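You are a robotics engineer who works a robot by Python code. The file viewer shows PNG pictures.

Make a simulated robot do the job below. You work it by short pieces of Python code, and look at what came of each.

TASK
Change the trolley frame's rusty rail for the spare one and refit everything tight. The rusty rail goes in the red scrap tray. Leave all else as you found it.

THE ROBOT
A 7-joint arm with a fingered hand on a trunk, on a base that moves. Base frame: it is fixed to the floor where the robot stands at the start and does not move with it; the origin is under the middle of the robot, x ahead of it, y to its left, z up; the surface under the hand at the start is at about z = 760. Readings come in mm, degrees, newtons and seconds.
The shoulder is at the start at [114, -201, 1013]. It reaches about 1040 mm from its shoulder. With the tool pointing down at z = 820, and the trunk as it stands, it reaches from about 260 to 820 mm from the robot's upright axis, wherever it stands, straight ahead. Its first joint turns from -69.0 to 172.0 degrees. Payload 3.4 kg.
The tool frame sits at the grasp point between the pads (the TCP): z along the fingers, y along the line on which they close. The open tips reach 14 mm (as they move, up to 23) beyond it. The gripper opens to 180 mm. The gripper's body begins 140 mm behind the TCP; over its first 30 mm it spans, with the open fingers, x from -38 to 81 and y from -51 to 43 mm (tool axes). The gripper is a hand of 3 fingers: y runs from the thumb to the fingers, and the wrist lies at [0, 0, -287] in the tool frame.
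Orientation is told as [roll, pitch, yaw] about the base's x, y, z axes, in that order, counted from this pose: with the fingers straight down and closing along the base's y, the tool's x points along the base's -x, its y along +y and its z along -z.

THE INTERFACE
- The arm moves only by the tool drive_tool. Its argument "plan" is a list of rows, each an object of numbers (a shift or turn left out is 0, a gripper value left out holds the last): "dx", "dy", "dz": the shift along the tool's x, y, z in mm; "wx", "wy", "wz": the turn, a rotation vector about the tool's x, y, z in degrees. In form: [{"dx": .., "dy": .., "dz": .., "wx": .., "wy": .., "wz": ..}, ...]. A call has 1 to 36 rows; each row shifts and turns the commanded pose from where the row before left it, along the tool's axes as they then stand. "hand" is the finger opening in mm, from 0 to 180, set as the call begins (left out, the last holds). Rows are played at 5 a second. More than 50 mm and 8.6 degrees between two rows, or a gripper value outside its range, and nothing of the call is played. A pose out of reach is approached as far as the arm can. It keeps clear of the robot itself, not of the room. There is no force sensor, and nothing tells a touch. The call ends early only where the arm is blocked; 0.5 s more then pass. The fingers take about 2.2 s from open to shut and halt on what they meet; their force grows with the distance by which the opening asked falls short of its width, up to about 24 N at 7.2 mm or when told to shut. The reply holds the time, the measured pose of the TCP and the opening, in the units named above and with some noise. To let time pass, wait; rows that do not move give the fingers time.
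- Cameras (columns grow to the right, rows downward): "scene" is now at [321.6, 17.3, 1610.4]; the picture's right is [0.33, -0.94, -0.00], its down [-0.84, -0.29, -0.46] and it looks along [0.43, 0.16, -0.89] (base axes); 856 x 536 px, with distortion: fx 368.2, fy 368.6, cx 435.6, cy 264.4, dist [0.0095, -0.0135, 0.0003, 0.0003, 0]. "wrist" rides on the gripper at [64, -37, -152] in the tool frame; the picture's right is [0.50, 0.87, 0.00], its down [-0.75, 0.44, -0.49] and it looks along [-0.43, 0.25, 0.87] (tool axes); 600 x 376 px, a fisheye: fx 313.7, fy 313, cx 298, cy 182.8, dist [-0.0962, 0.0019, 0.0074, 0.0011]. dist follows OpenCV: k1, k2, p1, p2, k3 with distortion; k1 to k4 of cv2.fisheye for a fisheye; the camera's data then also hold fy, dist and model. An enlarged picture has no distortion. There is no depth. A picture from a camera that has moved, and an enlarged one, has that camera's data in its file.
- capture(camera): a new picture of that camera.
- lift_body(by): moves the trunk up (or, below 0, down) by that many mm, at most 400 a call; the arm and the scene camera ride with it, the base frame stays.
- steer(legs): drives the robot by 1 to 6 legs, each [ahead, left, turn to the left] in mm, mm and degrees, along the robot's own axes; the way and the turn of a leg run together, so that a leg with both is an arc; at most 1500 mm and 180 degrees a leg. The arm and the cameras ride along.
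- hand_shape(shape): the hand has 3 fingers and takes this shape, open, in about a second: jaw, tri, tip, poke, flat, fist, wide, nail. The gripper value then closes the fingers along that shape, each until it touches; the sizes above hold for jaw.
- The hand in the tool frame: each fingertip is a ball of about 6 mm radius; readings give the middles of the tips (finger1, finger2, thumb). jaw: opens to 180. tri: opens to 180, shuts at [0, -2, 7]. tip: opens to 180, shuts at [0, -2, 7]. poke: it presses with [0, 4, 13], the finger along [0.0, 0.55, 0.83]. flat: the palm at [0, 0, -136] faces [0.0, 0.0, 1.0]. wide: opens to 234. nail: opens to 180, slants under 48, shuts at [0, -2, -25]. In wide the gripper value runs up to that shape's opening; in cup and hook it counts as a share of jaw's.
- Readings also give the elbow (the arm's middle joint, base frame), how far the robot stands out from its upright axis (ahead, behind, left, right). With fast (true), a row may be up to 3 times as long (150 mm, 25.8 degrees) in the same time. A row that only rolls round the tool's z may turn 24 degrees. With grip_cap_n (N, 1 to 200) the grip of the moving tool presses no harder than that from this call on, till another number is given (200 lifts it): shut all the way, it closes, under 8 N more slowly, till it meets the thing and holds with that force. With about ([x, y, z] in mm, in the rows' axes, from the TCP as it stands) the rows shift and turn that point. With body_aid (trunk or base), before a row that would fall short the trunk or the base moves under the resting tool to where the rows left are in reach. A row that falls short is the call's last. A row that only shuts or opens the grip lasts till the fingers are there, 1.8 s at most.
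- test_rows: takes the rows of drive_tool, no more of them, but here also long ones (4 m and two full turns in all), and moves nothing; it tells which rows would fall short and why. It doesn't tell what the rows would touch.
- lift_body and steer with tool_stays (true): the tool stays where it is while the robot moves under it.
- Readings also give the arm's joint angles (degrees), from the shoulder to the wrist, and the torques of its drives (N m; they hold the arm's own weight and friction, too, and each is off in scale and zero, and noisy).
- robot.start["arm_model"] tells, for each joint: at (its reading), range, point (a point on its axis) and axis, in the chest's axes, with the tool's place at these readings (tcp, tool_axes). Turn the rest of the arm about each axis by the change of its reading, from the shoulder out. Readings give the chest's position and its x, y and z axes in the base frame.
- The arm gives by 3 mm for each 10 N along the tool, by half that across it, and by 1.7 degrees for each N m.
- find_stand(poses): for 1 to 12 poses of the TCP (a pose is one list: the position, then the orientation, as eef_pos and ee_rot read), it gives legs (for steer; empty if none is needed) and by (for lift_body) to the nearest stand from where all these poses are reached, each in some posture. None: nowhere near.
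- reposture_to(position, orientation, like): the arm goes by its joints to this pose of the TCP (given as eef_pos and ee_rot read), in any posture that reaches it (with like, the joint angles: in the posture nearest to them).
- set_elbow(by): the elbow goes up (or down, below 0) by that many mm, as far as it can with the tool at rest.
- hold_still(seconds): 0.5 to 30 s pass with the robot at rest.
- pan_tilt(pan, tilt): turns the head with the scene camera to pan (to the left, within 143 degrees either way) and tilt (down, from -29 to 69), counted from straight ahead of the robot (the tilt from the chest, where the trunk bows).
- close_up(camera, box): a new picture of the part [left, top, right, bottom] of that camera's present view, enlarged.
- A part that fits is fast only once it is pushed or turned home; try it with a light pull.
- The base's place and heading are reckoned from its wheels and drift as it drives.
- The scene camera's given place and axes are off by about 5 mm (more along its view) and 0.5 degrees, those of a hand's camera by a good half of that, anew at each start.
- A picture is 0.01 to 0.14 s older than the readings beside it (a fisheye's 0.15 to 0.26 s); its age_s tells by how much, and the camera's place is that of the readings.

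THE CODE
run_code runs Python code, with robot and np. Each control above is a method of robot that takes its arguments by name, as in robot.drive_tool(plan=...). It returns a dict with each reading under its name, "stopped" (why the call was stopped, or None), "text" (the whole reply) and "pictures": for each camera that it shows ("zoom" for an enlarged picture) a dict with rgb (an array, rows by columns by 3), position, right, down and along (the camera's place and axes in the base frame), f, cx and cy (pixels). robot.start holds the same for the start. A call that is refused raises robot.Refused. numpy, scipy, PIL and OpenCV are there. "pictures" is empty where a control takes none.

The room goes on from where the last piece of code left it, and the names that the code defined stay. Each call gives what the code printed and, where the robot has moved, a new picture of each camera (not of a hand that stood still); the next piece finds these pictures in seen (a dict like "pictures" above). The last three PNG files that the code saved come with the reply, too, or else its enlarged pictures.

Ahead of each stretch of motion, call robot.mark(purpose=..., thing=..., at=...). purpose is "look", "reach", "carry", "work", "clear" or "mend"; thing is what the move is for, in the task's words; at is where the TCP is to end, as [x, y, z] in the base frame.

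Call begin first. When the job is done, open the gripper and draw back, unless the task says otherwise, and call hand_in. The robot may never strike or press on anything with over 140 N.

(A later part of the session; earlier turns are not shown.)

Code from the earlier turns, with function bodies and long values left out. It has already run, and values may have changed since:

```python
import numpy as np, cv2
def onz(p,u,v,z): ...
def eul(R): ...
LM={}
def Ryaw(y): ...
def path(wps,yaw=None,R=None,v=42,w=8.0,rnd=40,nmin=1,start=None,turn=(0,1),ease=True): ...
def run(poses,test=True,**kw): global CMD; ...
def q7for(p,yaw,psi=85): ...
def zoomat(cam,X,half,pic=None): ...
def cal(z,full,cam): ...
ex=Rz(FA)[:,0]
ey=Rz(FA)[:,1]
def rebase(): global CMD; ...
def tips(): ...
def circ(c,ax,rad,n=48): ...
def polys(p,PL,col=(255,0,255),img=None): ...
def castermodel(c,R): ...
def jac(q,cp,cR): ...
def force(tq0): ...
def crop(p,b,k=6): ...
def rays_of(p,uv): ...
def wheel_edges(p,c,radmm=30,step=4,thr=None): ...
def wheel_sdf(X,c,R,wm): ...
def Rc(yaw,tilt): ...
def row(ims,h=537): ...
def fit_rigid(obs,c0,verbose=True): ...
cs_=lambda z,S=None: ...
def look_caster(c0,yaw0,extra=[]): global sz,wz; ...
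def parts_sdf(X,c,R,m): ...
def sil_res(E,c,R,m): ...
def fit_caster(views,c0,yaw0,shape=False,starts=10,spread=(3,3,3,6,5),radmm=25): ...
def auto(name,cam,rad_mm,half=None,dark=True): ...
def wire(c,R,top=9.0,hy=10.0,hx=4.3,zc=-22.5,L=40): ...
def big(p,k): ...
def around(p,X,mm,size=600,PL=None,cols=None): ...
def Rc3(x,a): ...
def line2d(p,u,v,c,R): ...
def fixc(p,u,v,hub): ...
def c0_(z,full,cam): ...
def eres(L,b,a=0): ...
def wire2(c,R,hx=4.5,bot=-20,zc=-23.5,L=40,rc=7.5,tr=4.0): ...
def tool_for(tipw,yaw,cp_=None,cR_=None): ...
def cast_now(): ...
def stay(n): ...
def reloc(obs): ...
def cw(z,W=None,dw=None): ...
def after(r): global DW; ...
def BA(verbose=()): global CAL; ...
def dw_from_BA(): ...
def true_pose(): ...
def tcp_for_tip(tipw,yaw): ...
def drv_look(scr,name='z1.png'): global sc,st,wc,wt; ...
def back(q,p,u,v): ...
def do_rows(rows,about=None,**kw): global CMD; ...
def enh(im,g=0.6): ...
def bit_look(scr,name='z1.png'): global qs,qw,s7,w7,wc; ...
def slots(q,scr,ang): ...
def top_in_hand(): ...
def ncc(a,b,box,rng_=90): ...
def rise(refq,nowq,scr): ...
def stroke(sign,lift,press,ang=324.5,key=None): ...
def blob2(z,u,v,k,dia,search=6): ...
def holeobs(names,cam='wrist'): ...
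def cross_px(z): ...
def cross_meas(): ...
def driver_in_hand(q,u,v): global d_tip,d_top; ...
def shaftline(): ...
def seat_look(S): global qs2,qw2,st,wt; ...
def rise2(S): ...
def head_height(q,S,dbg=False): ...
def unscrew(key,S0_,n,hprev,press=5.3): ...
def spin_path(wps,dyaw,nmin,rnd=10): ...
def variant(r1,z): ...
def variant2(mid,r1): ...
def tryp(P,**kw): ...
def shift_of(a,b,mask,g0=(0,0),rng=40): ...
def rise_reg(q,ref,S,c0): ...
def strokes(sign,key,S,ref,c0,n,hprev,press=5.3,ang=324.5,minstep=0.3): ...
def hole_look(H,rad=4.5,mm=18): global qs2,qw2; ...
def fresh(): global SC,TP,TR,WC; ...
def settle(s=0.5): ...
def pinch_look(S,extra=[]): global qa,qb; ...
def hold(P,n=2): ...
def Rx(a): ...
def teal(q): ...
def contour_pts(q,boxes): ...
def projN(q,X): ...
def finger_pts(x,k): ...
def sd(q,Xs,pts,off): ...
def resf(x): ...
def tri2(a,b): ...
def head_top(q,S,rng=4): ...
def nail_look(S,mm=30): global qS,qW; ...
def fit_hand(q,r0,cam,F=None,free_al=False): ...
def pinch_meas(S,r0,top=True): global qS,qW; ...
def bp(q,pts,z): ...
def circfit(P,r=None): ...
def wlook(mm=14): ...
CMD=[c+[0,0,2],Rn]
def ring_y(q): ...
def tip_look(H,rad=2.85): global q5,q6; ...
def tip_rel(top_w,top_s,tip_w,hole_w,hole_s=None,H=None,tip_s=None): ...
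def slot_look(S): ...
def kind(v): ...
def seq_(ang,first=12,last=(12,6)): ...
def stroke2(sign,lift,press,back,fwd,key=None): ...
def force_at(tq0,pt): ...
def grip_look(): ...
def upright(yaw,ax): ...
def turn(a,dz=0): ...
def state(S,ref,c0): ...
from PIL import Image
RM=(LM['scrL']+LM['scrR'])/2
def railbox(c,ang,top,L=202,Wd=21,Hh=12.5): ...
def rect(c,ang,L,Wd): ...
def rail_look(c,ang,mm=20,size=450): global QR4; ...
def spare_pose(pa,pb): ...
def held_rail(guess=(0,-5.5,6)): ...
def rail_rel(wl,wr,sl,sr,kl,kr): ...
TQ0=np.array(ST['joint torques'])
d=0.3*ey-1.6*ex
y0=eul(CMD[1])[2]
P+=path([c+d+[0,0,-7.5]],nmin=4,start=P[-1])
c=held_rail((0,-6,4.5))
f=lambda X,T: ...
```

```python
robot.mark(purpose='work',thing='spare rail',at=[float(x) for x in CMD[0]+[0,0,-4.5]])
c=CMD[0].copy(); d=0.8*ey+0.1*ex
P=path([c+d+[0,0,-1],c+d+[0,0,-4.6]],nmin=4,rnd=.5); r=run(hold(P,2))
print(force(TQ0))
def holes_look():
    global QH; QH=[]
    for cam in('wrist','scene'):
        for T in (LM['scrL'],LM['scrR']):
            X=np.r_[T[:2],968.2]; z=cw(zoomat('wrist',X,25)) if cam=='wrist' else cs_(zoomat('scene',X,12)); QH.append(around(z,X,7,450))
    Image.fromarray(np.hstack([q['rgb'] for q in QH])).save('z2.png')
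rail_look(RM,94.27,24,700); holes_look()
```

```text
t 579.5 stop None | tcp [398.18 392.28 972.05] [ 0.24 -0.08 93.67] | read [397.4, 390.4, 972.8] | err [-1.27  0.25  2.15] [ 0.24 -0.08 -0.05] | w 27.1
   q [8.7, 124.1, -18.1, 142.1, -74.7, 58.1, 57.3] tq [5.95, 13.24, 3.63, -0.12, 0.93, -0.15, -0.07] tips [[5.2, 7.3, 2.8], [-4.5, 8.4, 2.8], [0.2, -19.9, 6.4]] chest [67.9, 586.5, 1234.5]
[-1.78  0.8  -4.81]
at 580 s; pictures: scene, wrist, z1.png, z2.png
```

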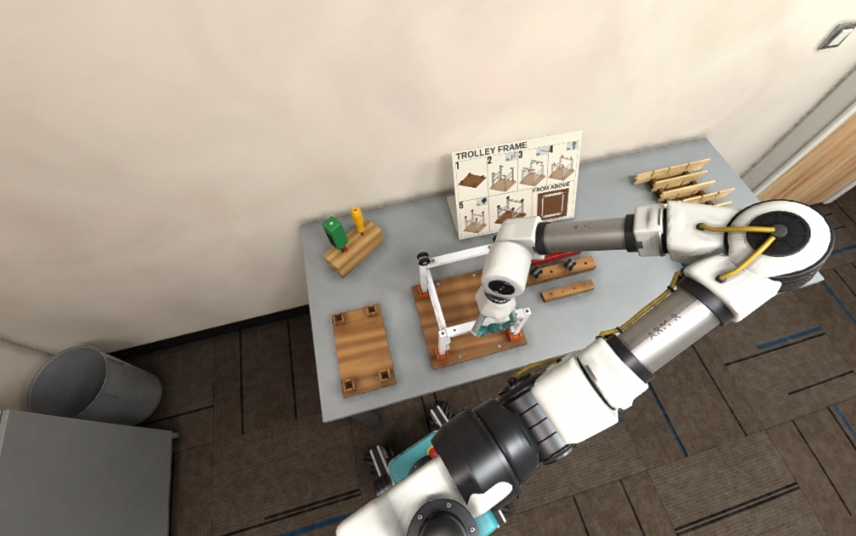

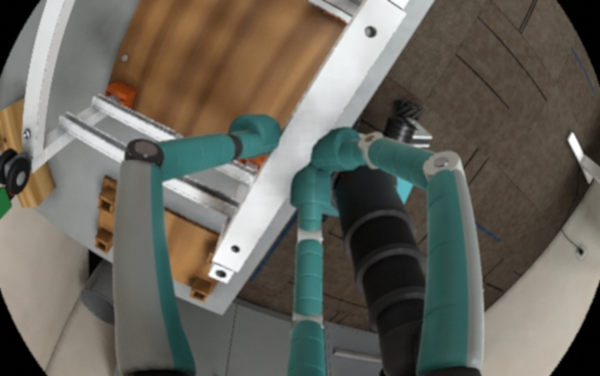

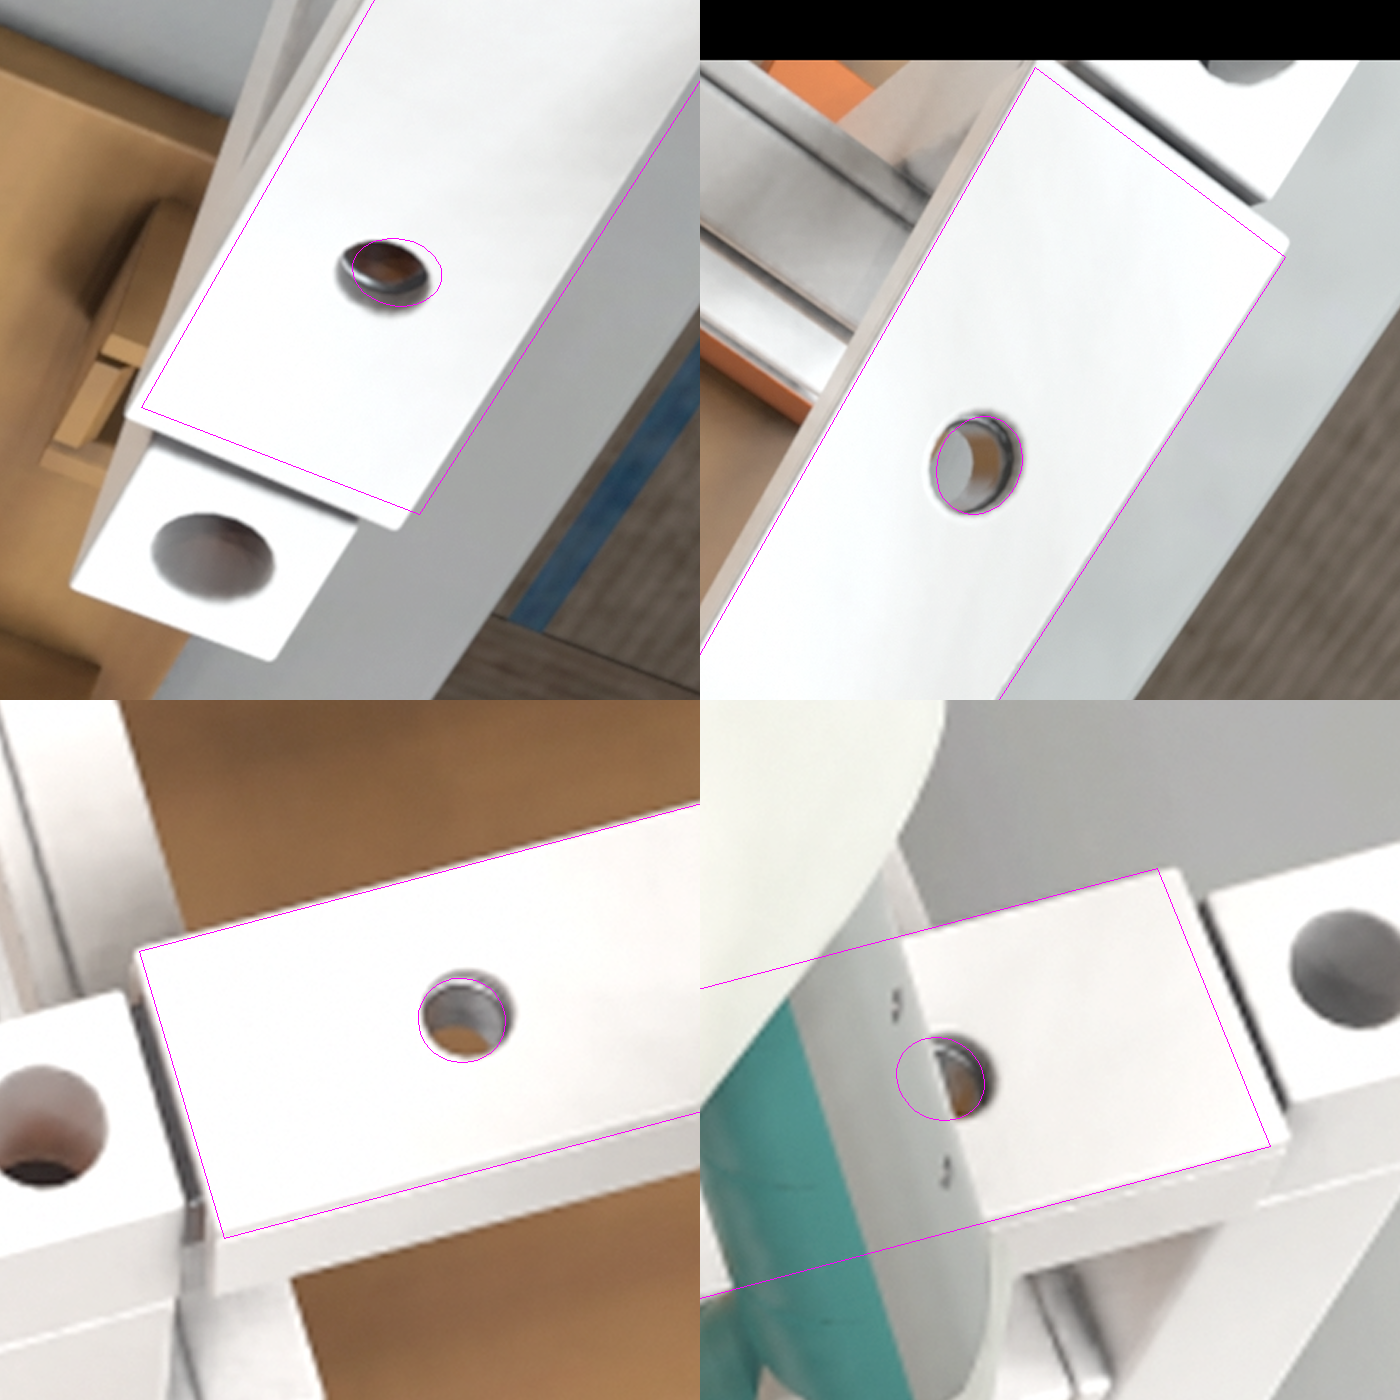

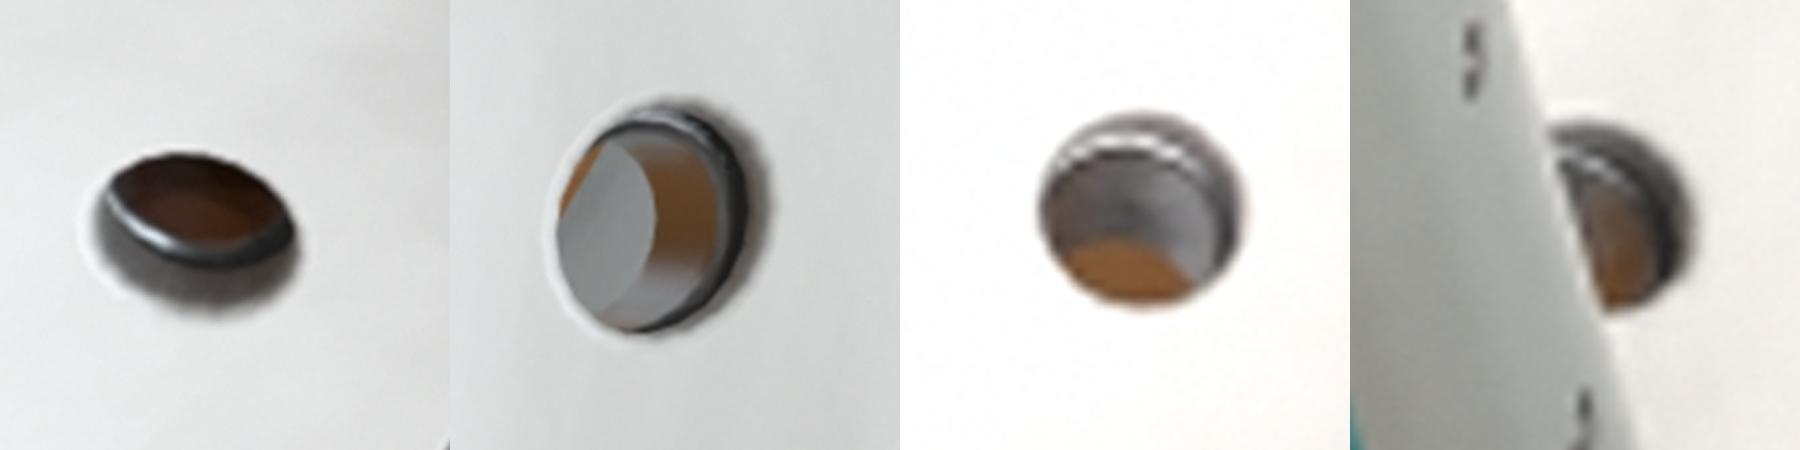

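```python
robot.mark(purpose='clear',thing='spare rail',at=[400,392,1050])
c=CMD[0].copy(); Rr=CMD[1].copy()
r=run([(c+[0,0,0.6],Rr),(c+[0,0,1.2],Rr),(c+[0,0,1.6],Rr)],hand=46,grip_cap_n=200)
r=run(path([c+[0,0,30]],nmin=3))
z0=np.array(r['eef_pos'])
r=robot.lift_body(by=56); after(r); CMD[0]=CMD[0]+np.array(r['eef_pos'])-z0; print(CMD[0]); print([l for l in r['text'].split('\n') if 'trunk' in l or 'elbow' in l])
rail_look(RM,94.27,24,700); holes_look()
```

```text
t 581.1 stop None | tcp [397.71 390.58 971.91] [ 0.39 -0.04 93.64] | read [396.3, 390.6, 971.6] | err [-1.74 -1.46  0.41] [ 0.39 -0.04 -0.08] | w 45.4
   q [8.5, 124.0, -18.1, 142.0, -74.7, 58.1, 57.3] tq [7.89, 14.21, 4.21, -1.21, 0.62, -0.2, -0.06] tips [[25.0, 15.2, 6.9], [-25.0, 13.2, 7.6], [-0.7, -29.5, 6.9]] chest [68.0, 586.6, 1234.5]
t 582.2 stop None | tcp [395.85 391.59 999.47] [ 0.41 -0.09 93.65] | read [396.4, 390.9, 999.7] | err [-3.61 -0.44 -0.43] [ 0.41 -0.09 -0.07] | w 45.7
   q [13.8, 125.7, -18.3, 141.7, -69.4, 61.1, 53.9] tq [7.1, 13.75, 4.51, -2.62, 0.82, -0.09, -0.12] tips [[25.0, 15.2, 6.9], [-25.2, 14.9, 7.6], [-0.7, -29.5, 6.9]] chest [67.9, 586.6, 1234.5]
t 583.4 stop None | tcp [ 398.89  390.68 1056.48] [-0.03 -0.09 93.77] | read [396.5, 389.7, 1056.3] | err [-0.56 -1.35 56.58] [-0.03 -0.09  0.05] | w 45.7
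   q [13.1, 116.5, -14.5, 140.5, -73.8, 69.9, 58.5] tq [6.68, 14.24, 5.48, -1.66, 0.74, -0.1, -0.04] tips [[25.0, 15.2, 6.9], [-25.2, 14.9, 7.6], [-0.7, -29.5, 6.9]] chest [60.2, 583.9, 1291.7]
[ 399.56  390.83 1056.5 ]
['elbow: [266.0, 82.5, 1459.6]', 'trunk travel left (down, up): [-397.0, 146.0]']
at 583 s; pictures: scene, wrist, z1.png, z2.png
```

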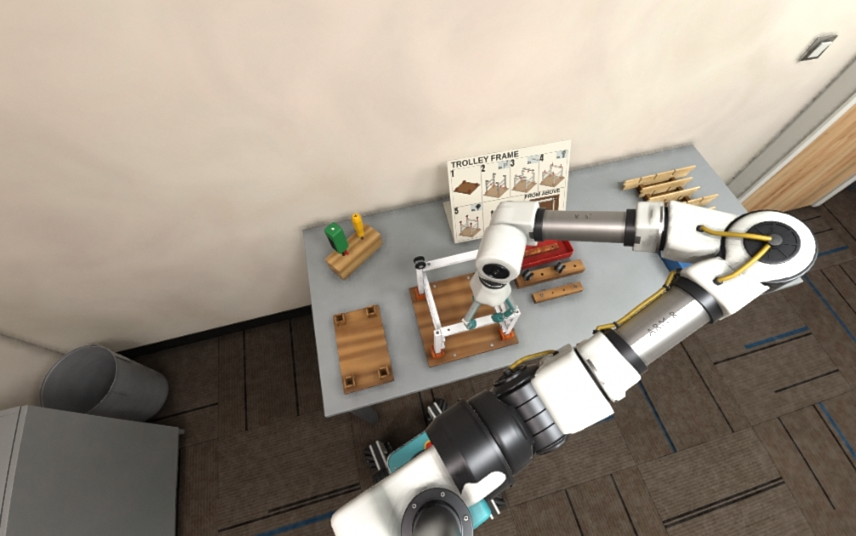

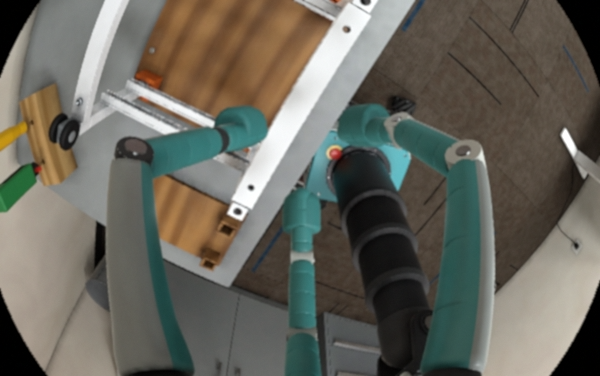

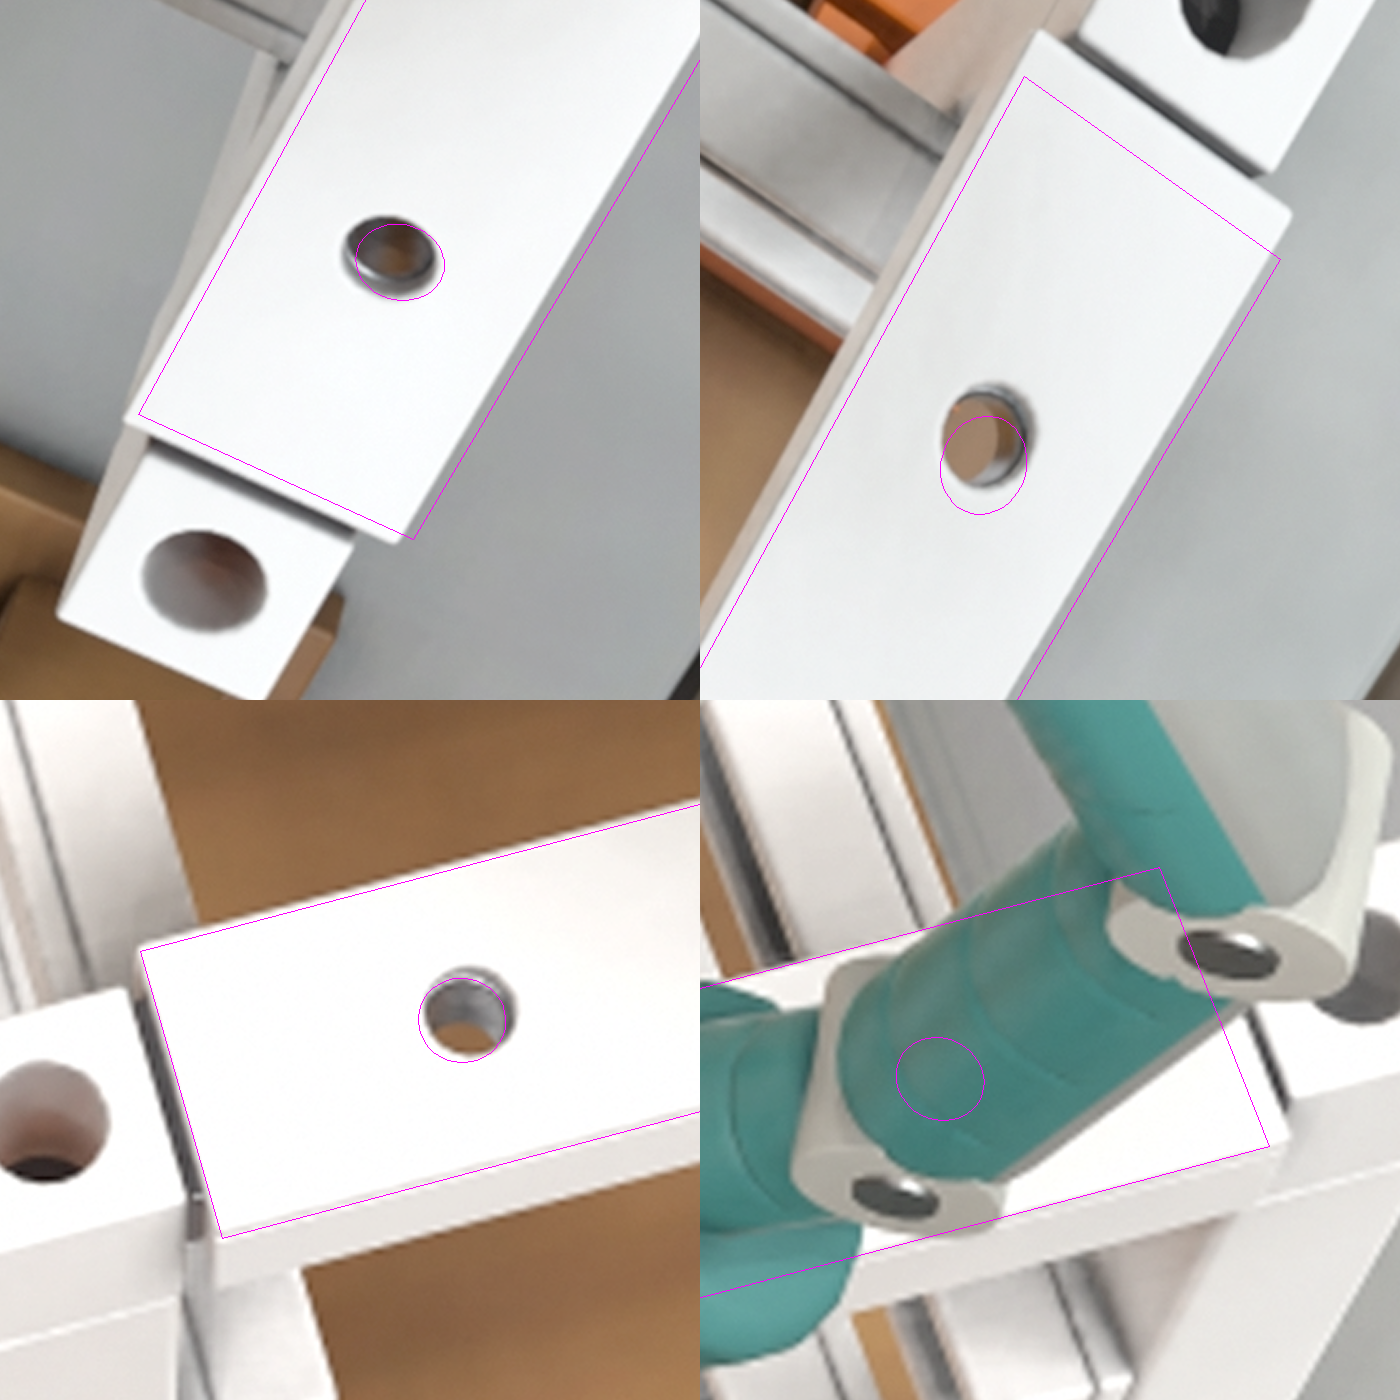

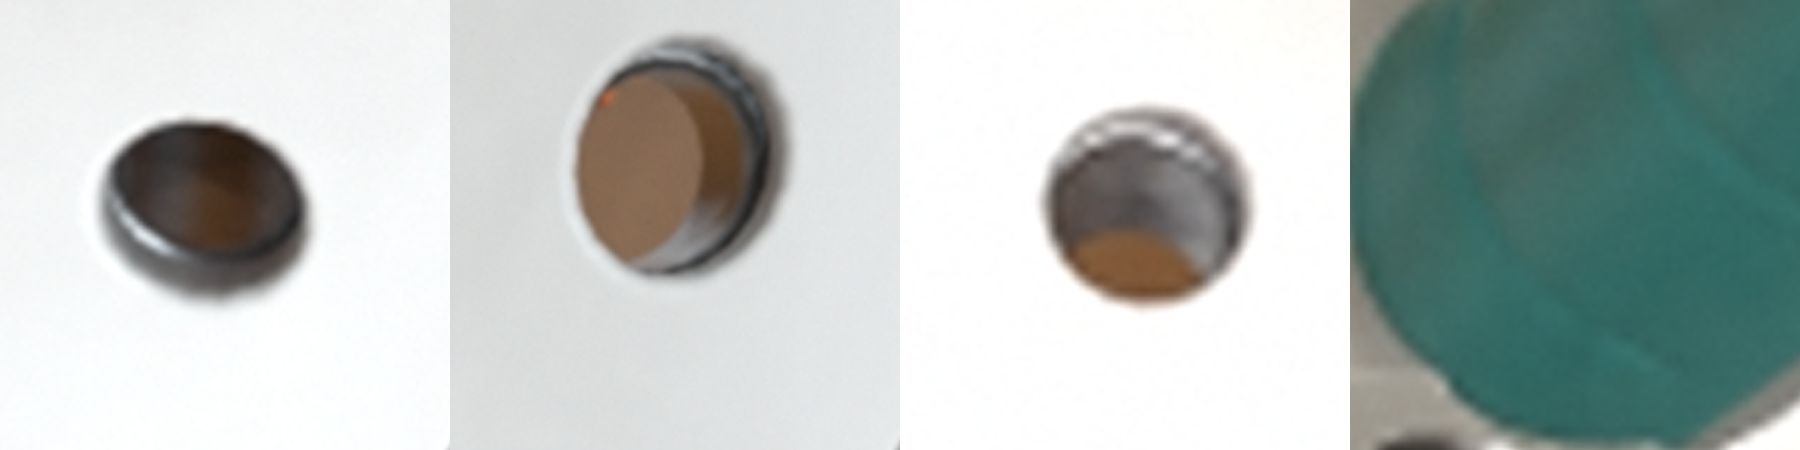

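```python
CMD[1]=Ryaw(93.72)
robot.mark(purpose='reach',thing='right rail screw',at=[524,9,764])
r=robot.hand_shape(shape='nail'); after(r)
S4T=np.array([521.9,10.0,786.4])
P=path([[470,170,1040],[524.3,9.3,900],[524.3,9.3,778]],yaw=177,rnd=[90,70],v=44,turn=(0,.8))
print(len(P)); r=run(hold(P,2),hand=16)
d=pinch_meas(S4T,r)
```

```text
t 584.3 stop None | tcp [ 397.24  390.59 1055.75] [ 0.08  0.   93.66] | read [396.8, 389.8, 1056.5] | err [-2.32 -0.24 -0.75] [ 0.08  0.   -0.06] | w 180.3
   q [13.2, 116.5, -14.4, 140.5, -73.7, 70.1, 58.5] tq [6.78, 14.74, 5.26, -1.78, 0.81, -0.14, -0.08] tips [[82.6, 47.5, 8.3], [-82.8, 48.5, 8.1], [0.3, -94.9, 7.8]] chest [60.2, 584.0, 1291.5]
15
t 588.1 stop None | tcp [521.21   6.56 777.7 ] [  0.06  -0.23 176.79] | read [519.5, 5.8, 777.0] | err [-3.09 -2.74 -0.3 ] [ 0.06 -0.23 -0.21] | w 16.5
   q [45.6, 100.2, -95.4, 76.4, -65.3, 44.6, -100.4] tq [4.5, 18.34, 5.34, -1.74, 0.58, -0.17, -0.05] tips [[12.5, 6.7, -24.6], [-12.1, 6.8, -25.0], [-0.3, -13.8, -25.7]] chest [60.3, 580.7, 1290.4]
Traceback (most recent call last):
  File "code293", line 7, in <module>
    d=pinch_meas(S4T,r)
  File "code130", line 5, in pinch_meas
    uw,yw=fit_hand(qW,r0,'wrist'); us,ys=fit_hand(qS,r0,'scene'); B=tri2(ray(qW,*uw),ray(qS,*us))
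          ~~~~~~~~^^^^^^^^^^^^^^^
  File "code129", line 5, in fit_hand
    cen=TP+TR@[0,0,F[1]]; k=q['f']/((cen-q['position'])@q['along']); c0=proj(q,cen); P=P[np.linalg.norm(P-c0,axis=1)<(r0+(16 if free_al else 8))*k]; H,W=m.shape; P=P[(P.min(1)>3)&(P[:,0]<W-4)&(P[:,1]<H-4)]
                                                                                                                      ~~^^~~~~~~~~~~~~~~~~~~~~~
TypeError: unsupported operand type(s) for +: 'dict' and 'int'
at 588 s; pictures: scene, wrist, 1872_zoom.png, 1873_zoom.png
```

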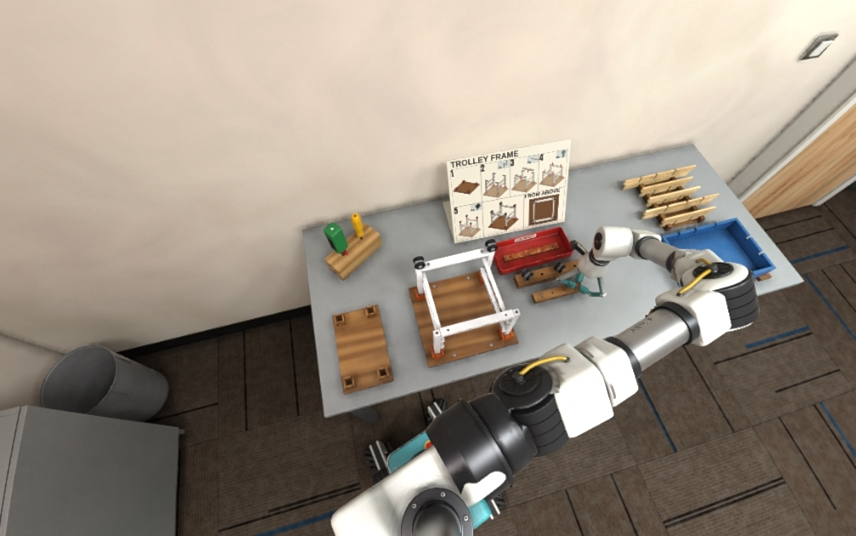

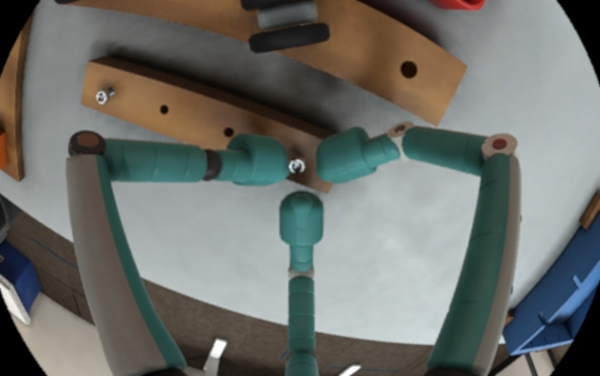

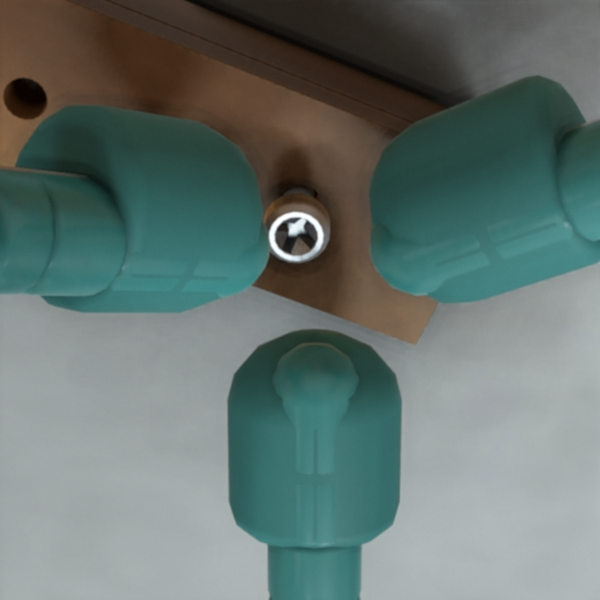

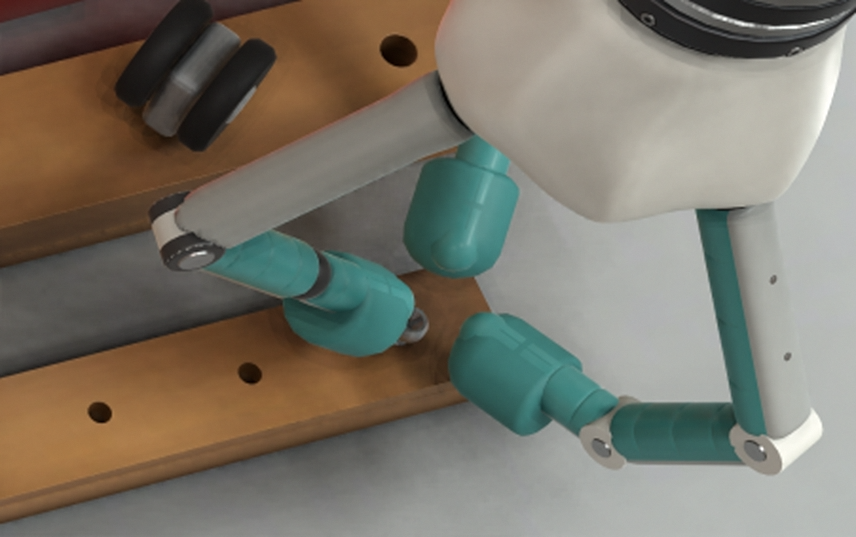

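```python
d=pinch_meas(S4T,14.0)
```

```text
fit [-0.01 -2.67 14.12 73.05] [-1.33  1.3  14.03 77.06] | balls [521.84   6.61 798.89] 0.29 | top [521.74   9.59 785.53] 0.23 | balls-top [ 0.11 -2.99 13.36]
at 588 s; pictures: z1.png
```

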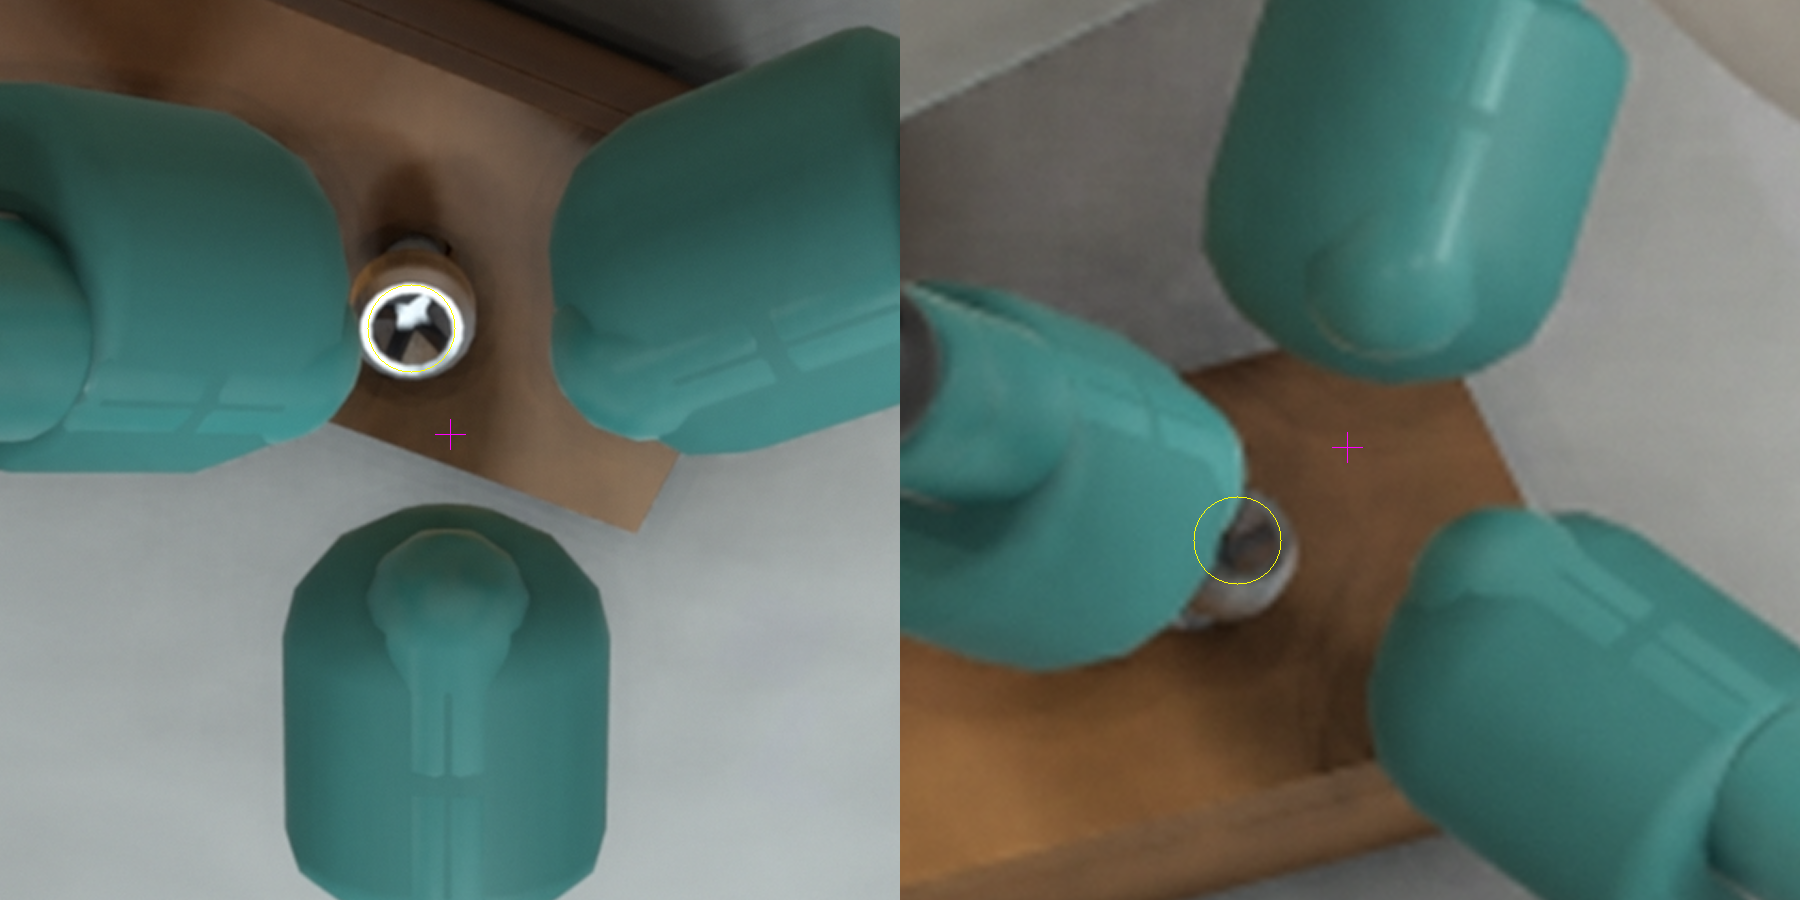

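```python
c=CMD[0].copy()
P=path([c+[0.1,3.05,-6],c+[0.1,3.05,-15]],nmin=4,rnd=4); r=run(hold(P,2))
d=pinch_meas(S4T,14.0)
```

```text
t 589.4 stop None | tcp [521.86  10.72 764.95] [  0.11  -0.25 176.81] | read [519.4, 9.6, 765.5] | err [-2.54 -1.63  1.95] [ 0.11 -0.25 -0.19] | w 16.5
   q [45.0, 98.8, -96.3, 75.8, -64.8, 43.1, -100.2] tq [4.57, 17.71, 5.05, -1.89, 0.59, -0.19, -0.08] tips [[12.5, 6.7, -24.6], [-12.1, 6.8, -25.0], [-0.3, -13.8, -25.7]] chest [60.2, 580.7, 1290.4]
fit [-0.04 -2.7  14.12 73.04] [-1.29  2.1  14.02 75.27] | balls [522.01  10.58 785.1 ] 0.26 | top [521.95  10.11 785.79] 0.31 | balls-top [ 0.06  0.46 -0.69]
at 589 s; pictures: scene, wrist, z1.png
```

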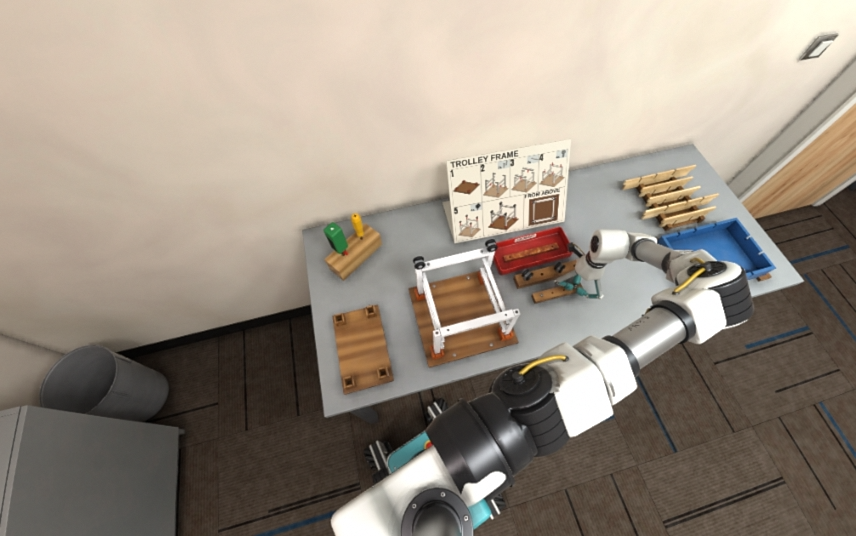

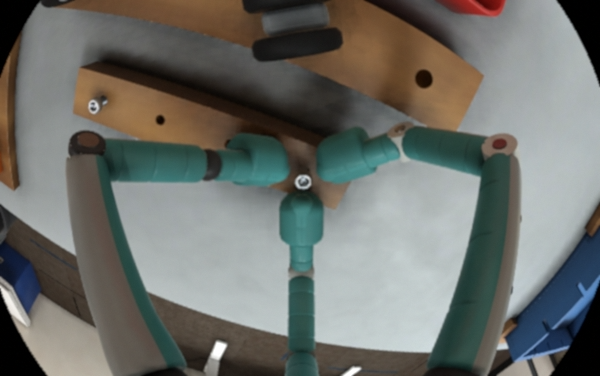

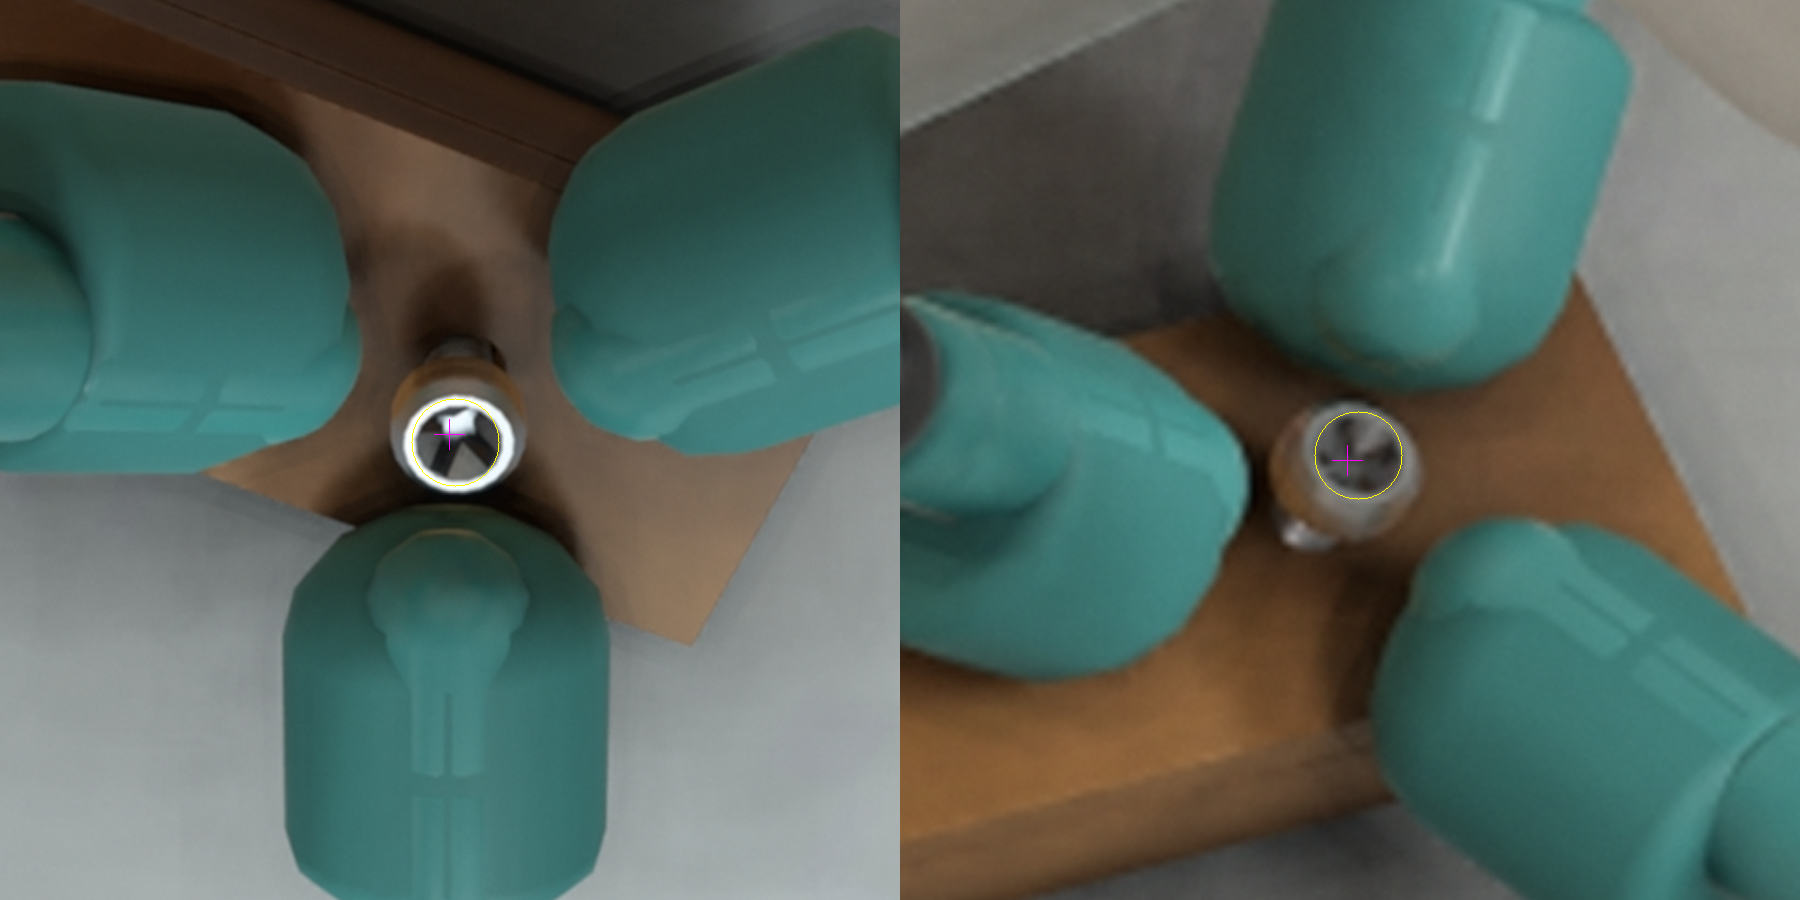

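```python
c=CMD[0].copy()
P=path([c+[-0.05,-0.45,-1.6]],nmin=2,ease=False); r=run(hold(P,5),hand=0,grip_cap_n=2)
q0=wlook(); print(ring_y(q0)); X=TP+TR@[0,0,-18]; qb=around(cs_(zoomat('scene',X,12)),X,14,640)
Image.fromarray(np.hstack([q0['rgb'],qb['rgb']])).save('z1.png')
```

```text
t 591.6 stop None | tcp [521.    11.56 762.95] [  0.06  -0.28 176.79] | read [519.9, 10.1, 761.7] | err [-3.35 -0.34  1.55] [ 0.06 -0.28 -0.21] | w 7.5
   q [44.9, 98.5, -96.4, 75.6, -64.6, 42.9, -100.4] tq [4.9, 17.06, 4.58, -2.02, 0.62, -0.19, -0.09] tips [[9.1, 4.9, -25.0], [-9.1, 4.9, -26.0], [-1.1, -9.9, -25.2]] chest [60.1, 580.9, 1290.4]
(258.1, 324.8, 2077)
at 592 s; pictures: scene, wrist, z1.png
```

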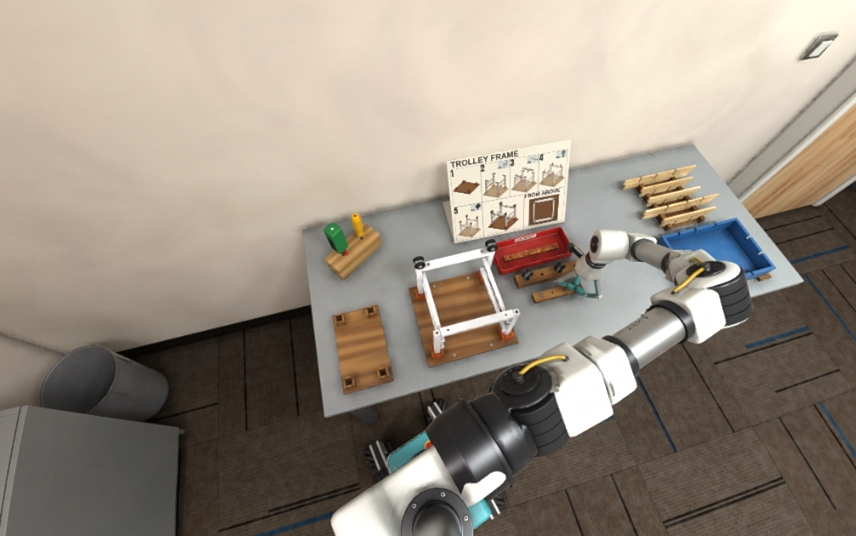

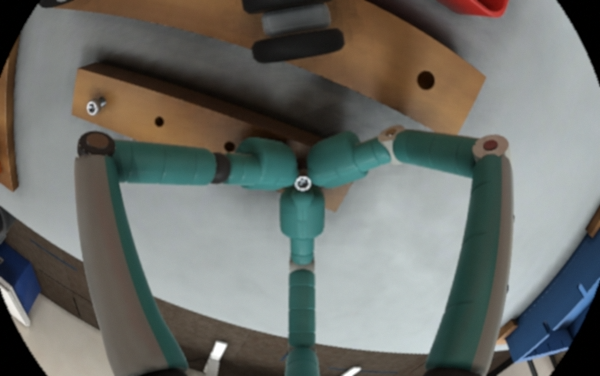

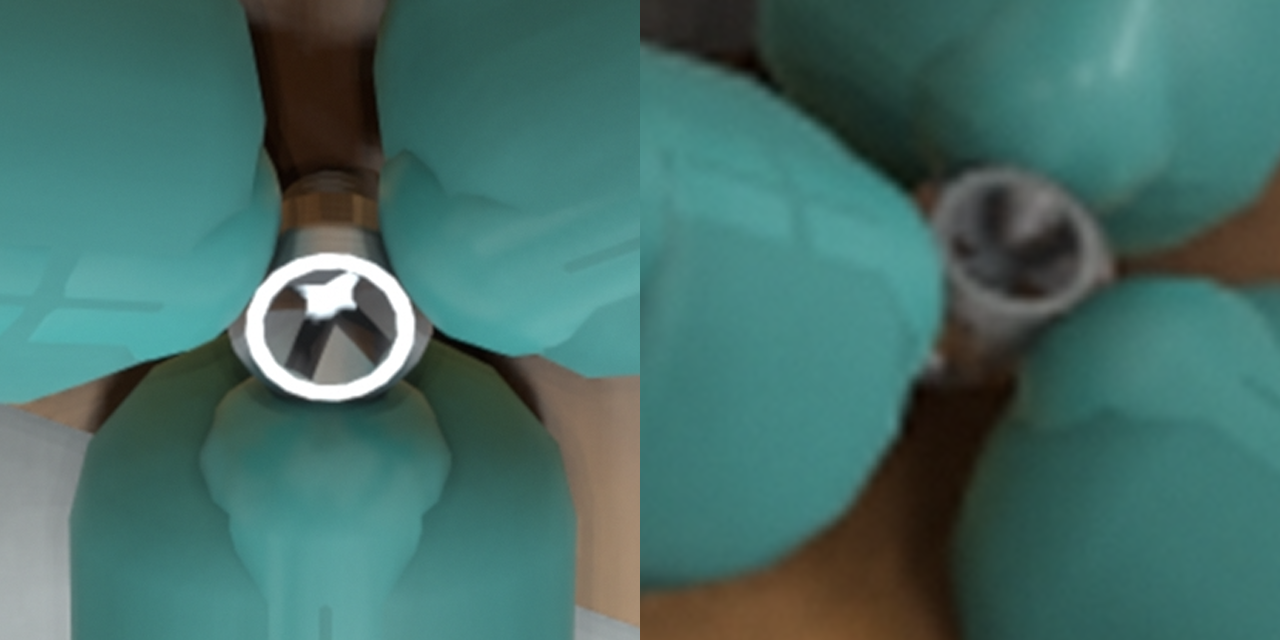

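```python
robot.mark(purpose='carry',thing='right rail screw',at=[411.3,313.3,951])
P=path([CMD[0]+[0,0,14]],nmin=4); r=run(hold(P,1))
q1=wlook(); print(ring_y(q1)); Image.fromarray(np.hstack([q0['rgb'],q1['rgb']])).save('z1.png')
HRr=np.r_[LM['scrR'][:2],968.2]; HLr=np.r_[LM['scrL'][:2],968.2]
```

```text
t 592.9 stop None | tcp [522.78  11.24 776.84] [  0.1   -0.25 176.82] | read [520.4, 11.2, 776.8] | err [-1.57 -0.66  1.44] [ 0.1  -0.25 -0.18] | w 7.4
   q [45.1, 100.0, -94.8, 77.1, -66.0, 44.4, -99.3] tq [5.2, 18.43, 5.55, -2.03, 0.52, -0.1, -0.04] tips [[7.4, 4.7, -24.3], [-9.1, 4.9, -26.0], [-1.1, -9.9, -25.2]] chest [60.2, 580.8, 1290.4]
(246.0, 321.5, 1345)
at 593 s; pictures: scene, wrist, z1.png
```

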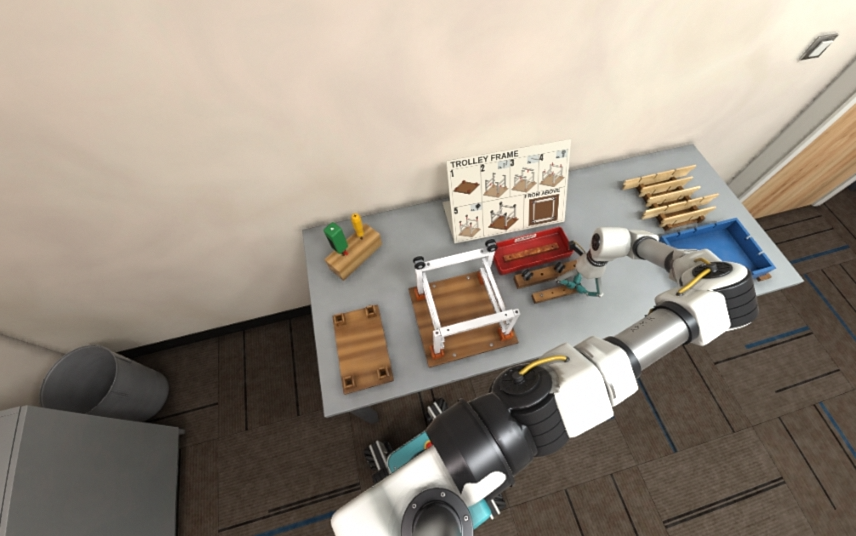

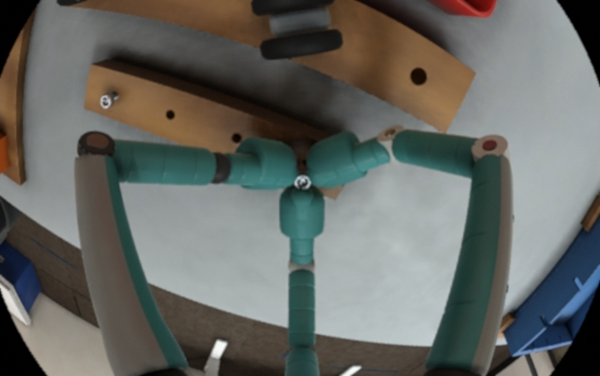

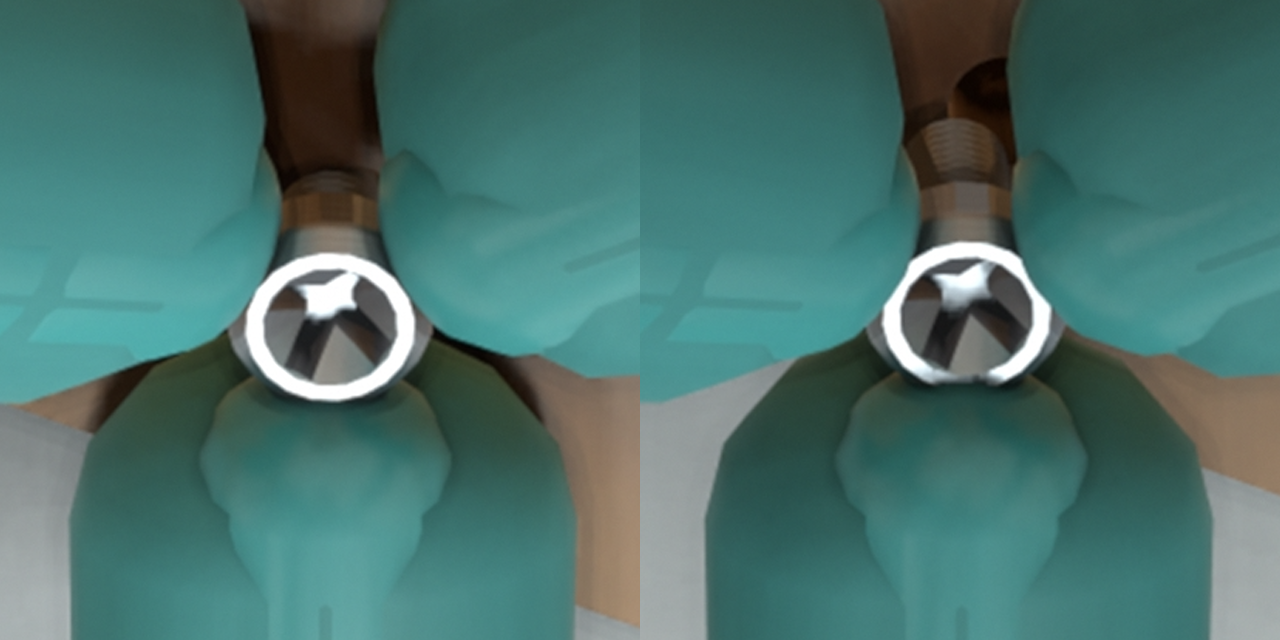

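```python
c=CMD[0].copy()
P=path([c+[0,0,100],[455,180,1010],[411.5,313.3,1008],[411.5,313.3,964.5]],rnd=[70,70,35],v=44)
print(len(P)); r=run(hold(P,2))
q2=wlook(); print(ring_y(q2)); tip_look(HRr,3.1)
```

```text
13
t 595.9 stop None | tcp [409.39 313.57 965.26] [  0.11  -0.35 176.78] | read [408.8, 312.7, 965.6] | err [-2.11  0.27  0.76] [ 0.11 -0.35 -0.22] | w 7.1
   q [40.6, 111.1, -56.8, 135.8, -89.3, 68.5, -36.2] tq [4.41, 13.54, 5.61, 0.14, 0.72, -0.25, -0.13] tips [[7.4, 4.7, -24.3], [-7.8, 3.4, -25.0], [-1.1, -9.9, -25.2]] chest [60.5, 583.4, 1290.1]
(238.0, 317.7, 2258)
at 596 s; pictures: scene, wrist, z2.png
```

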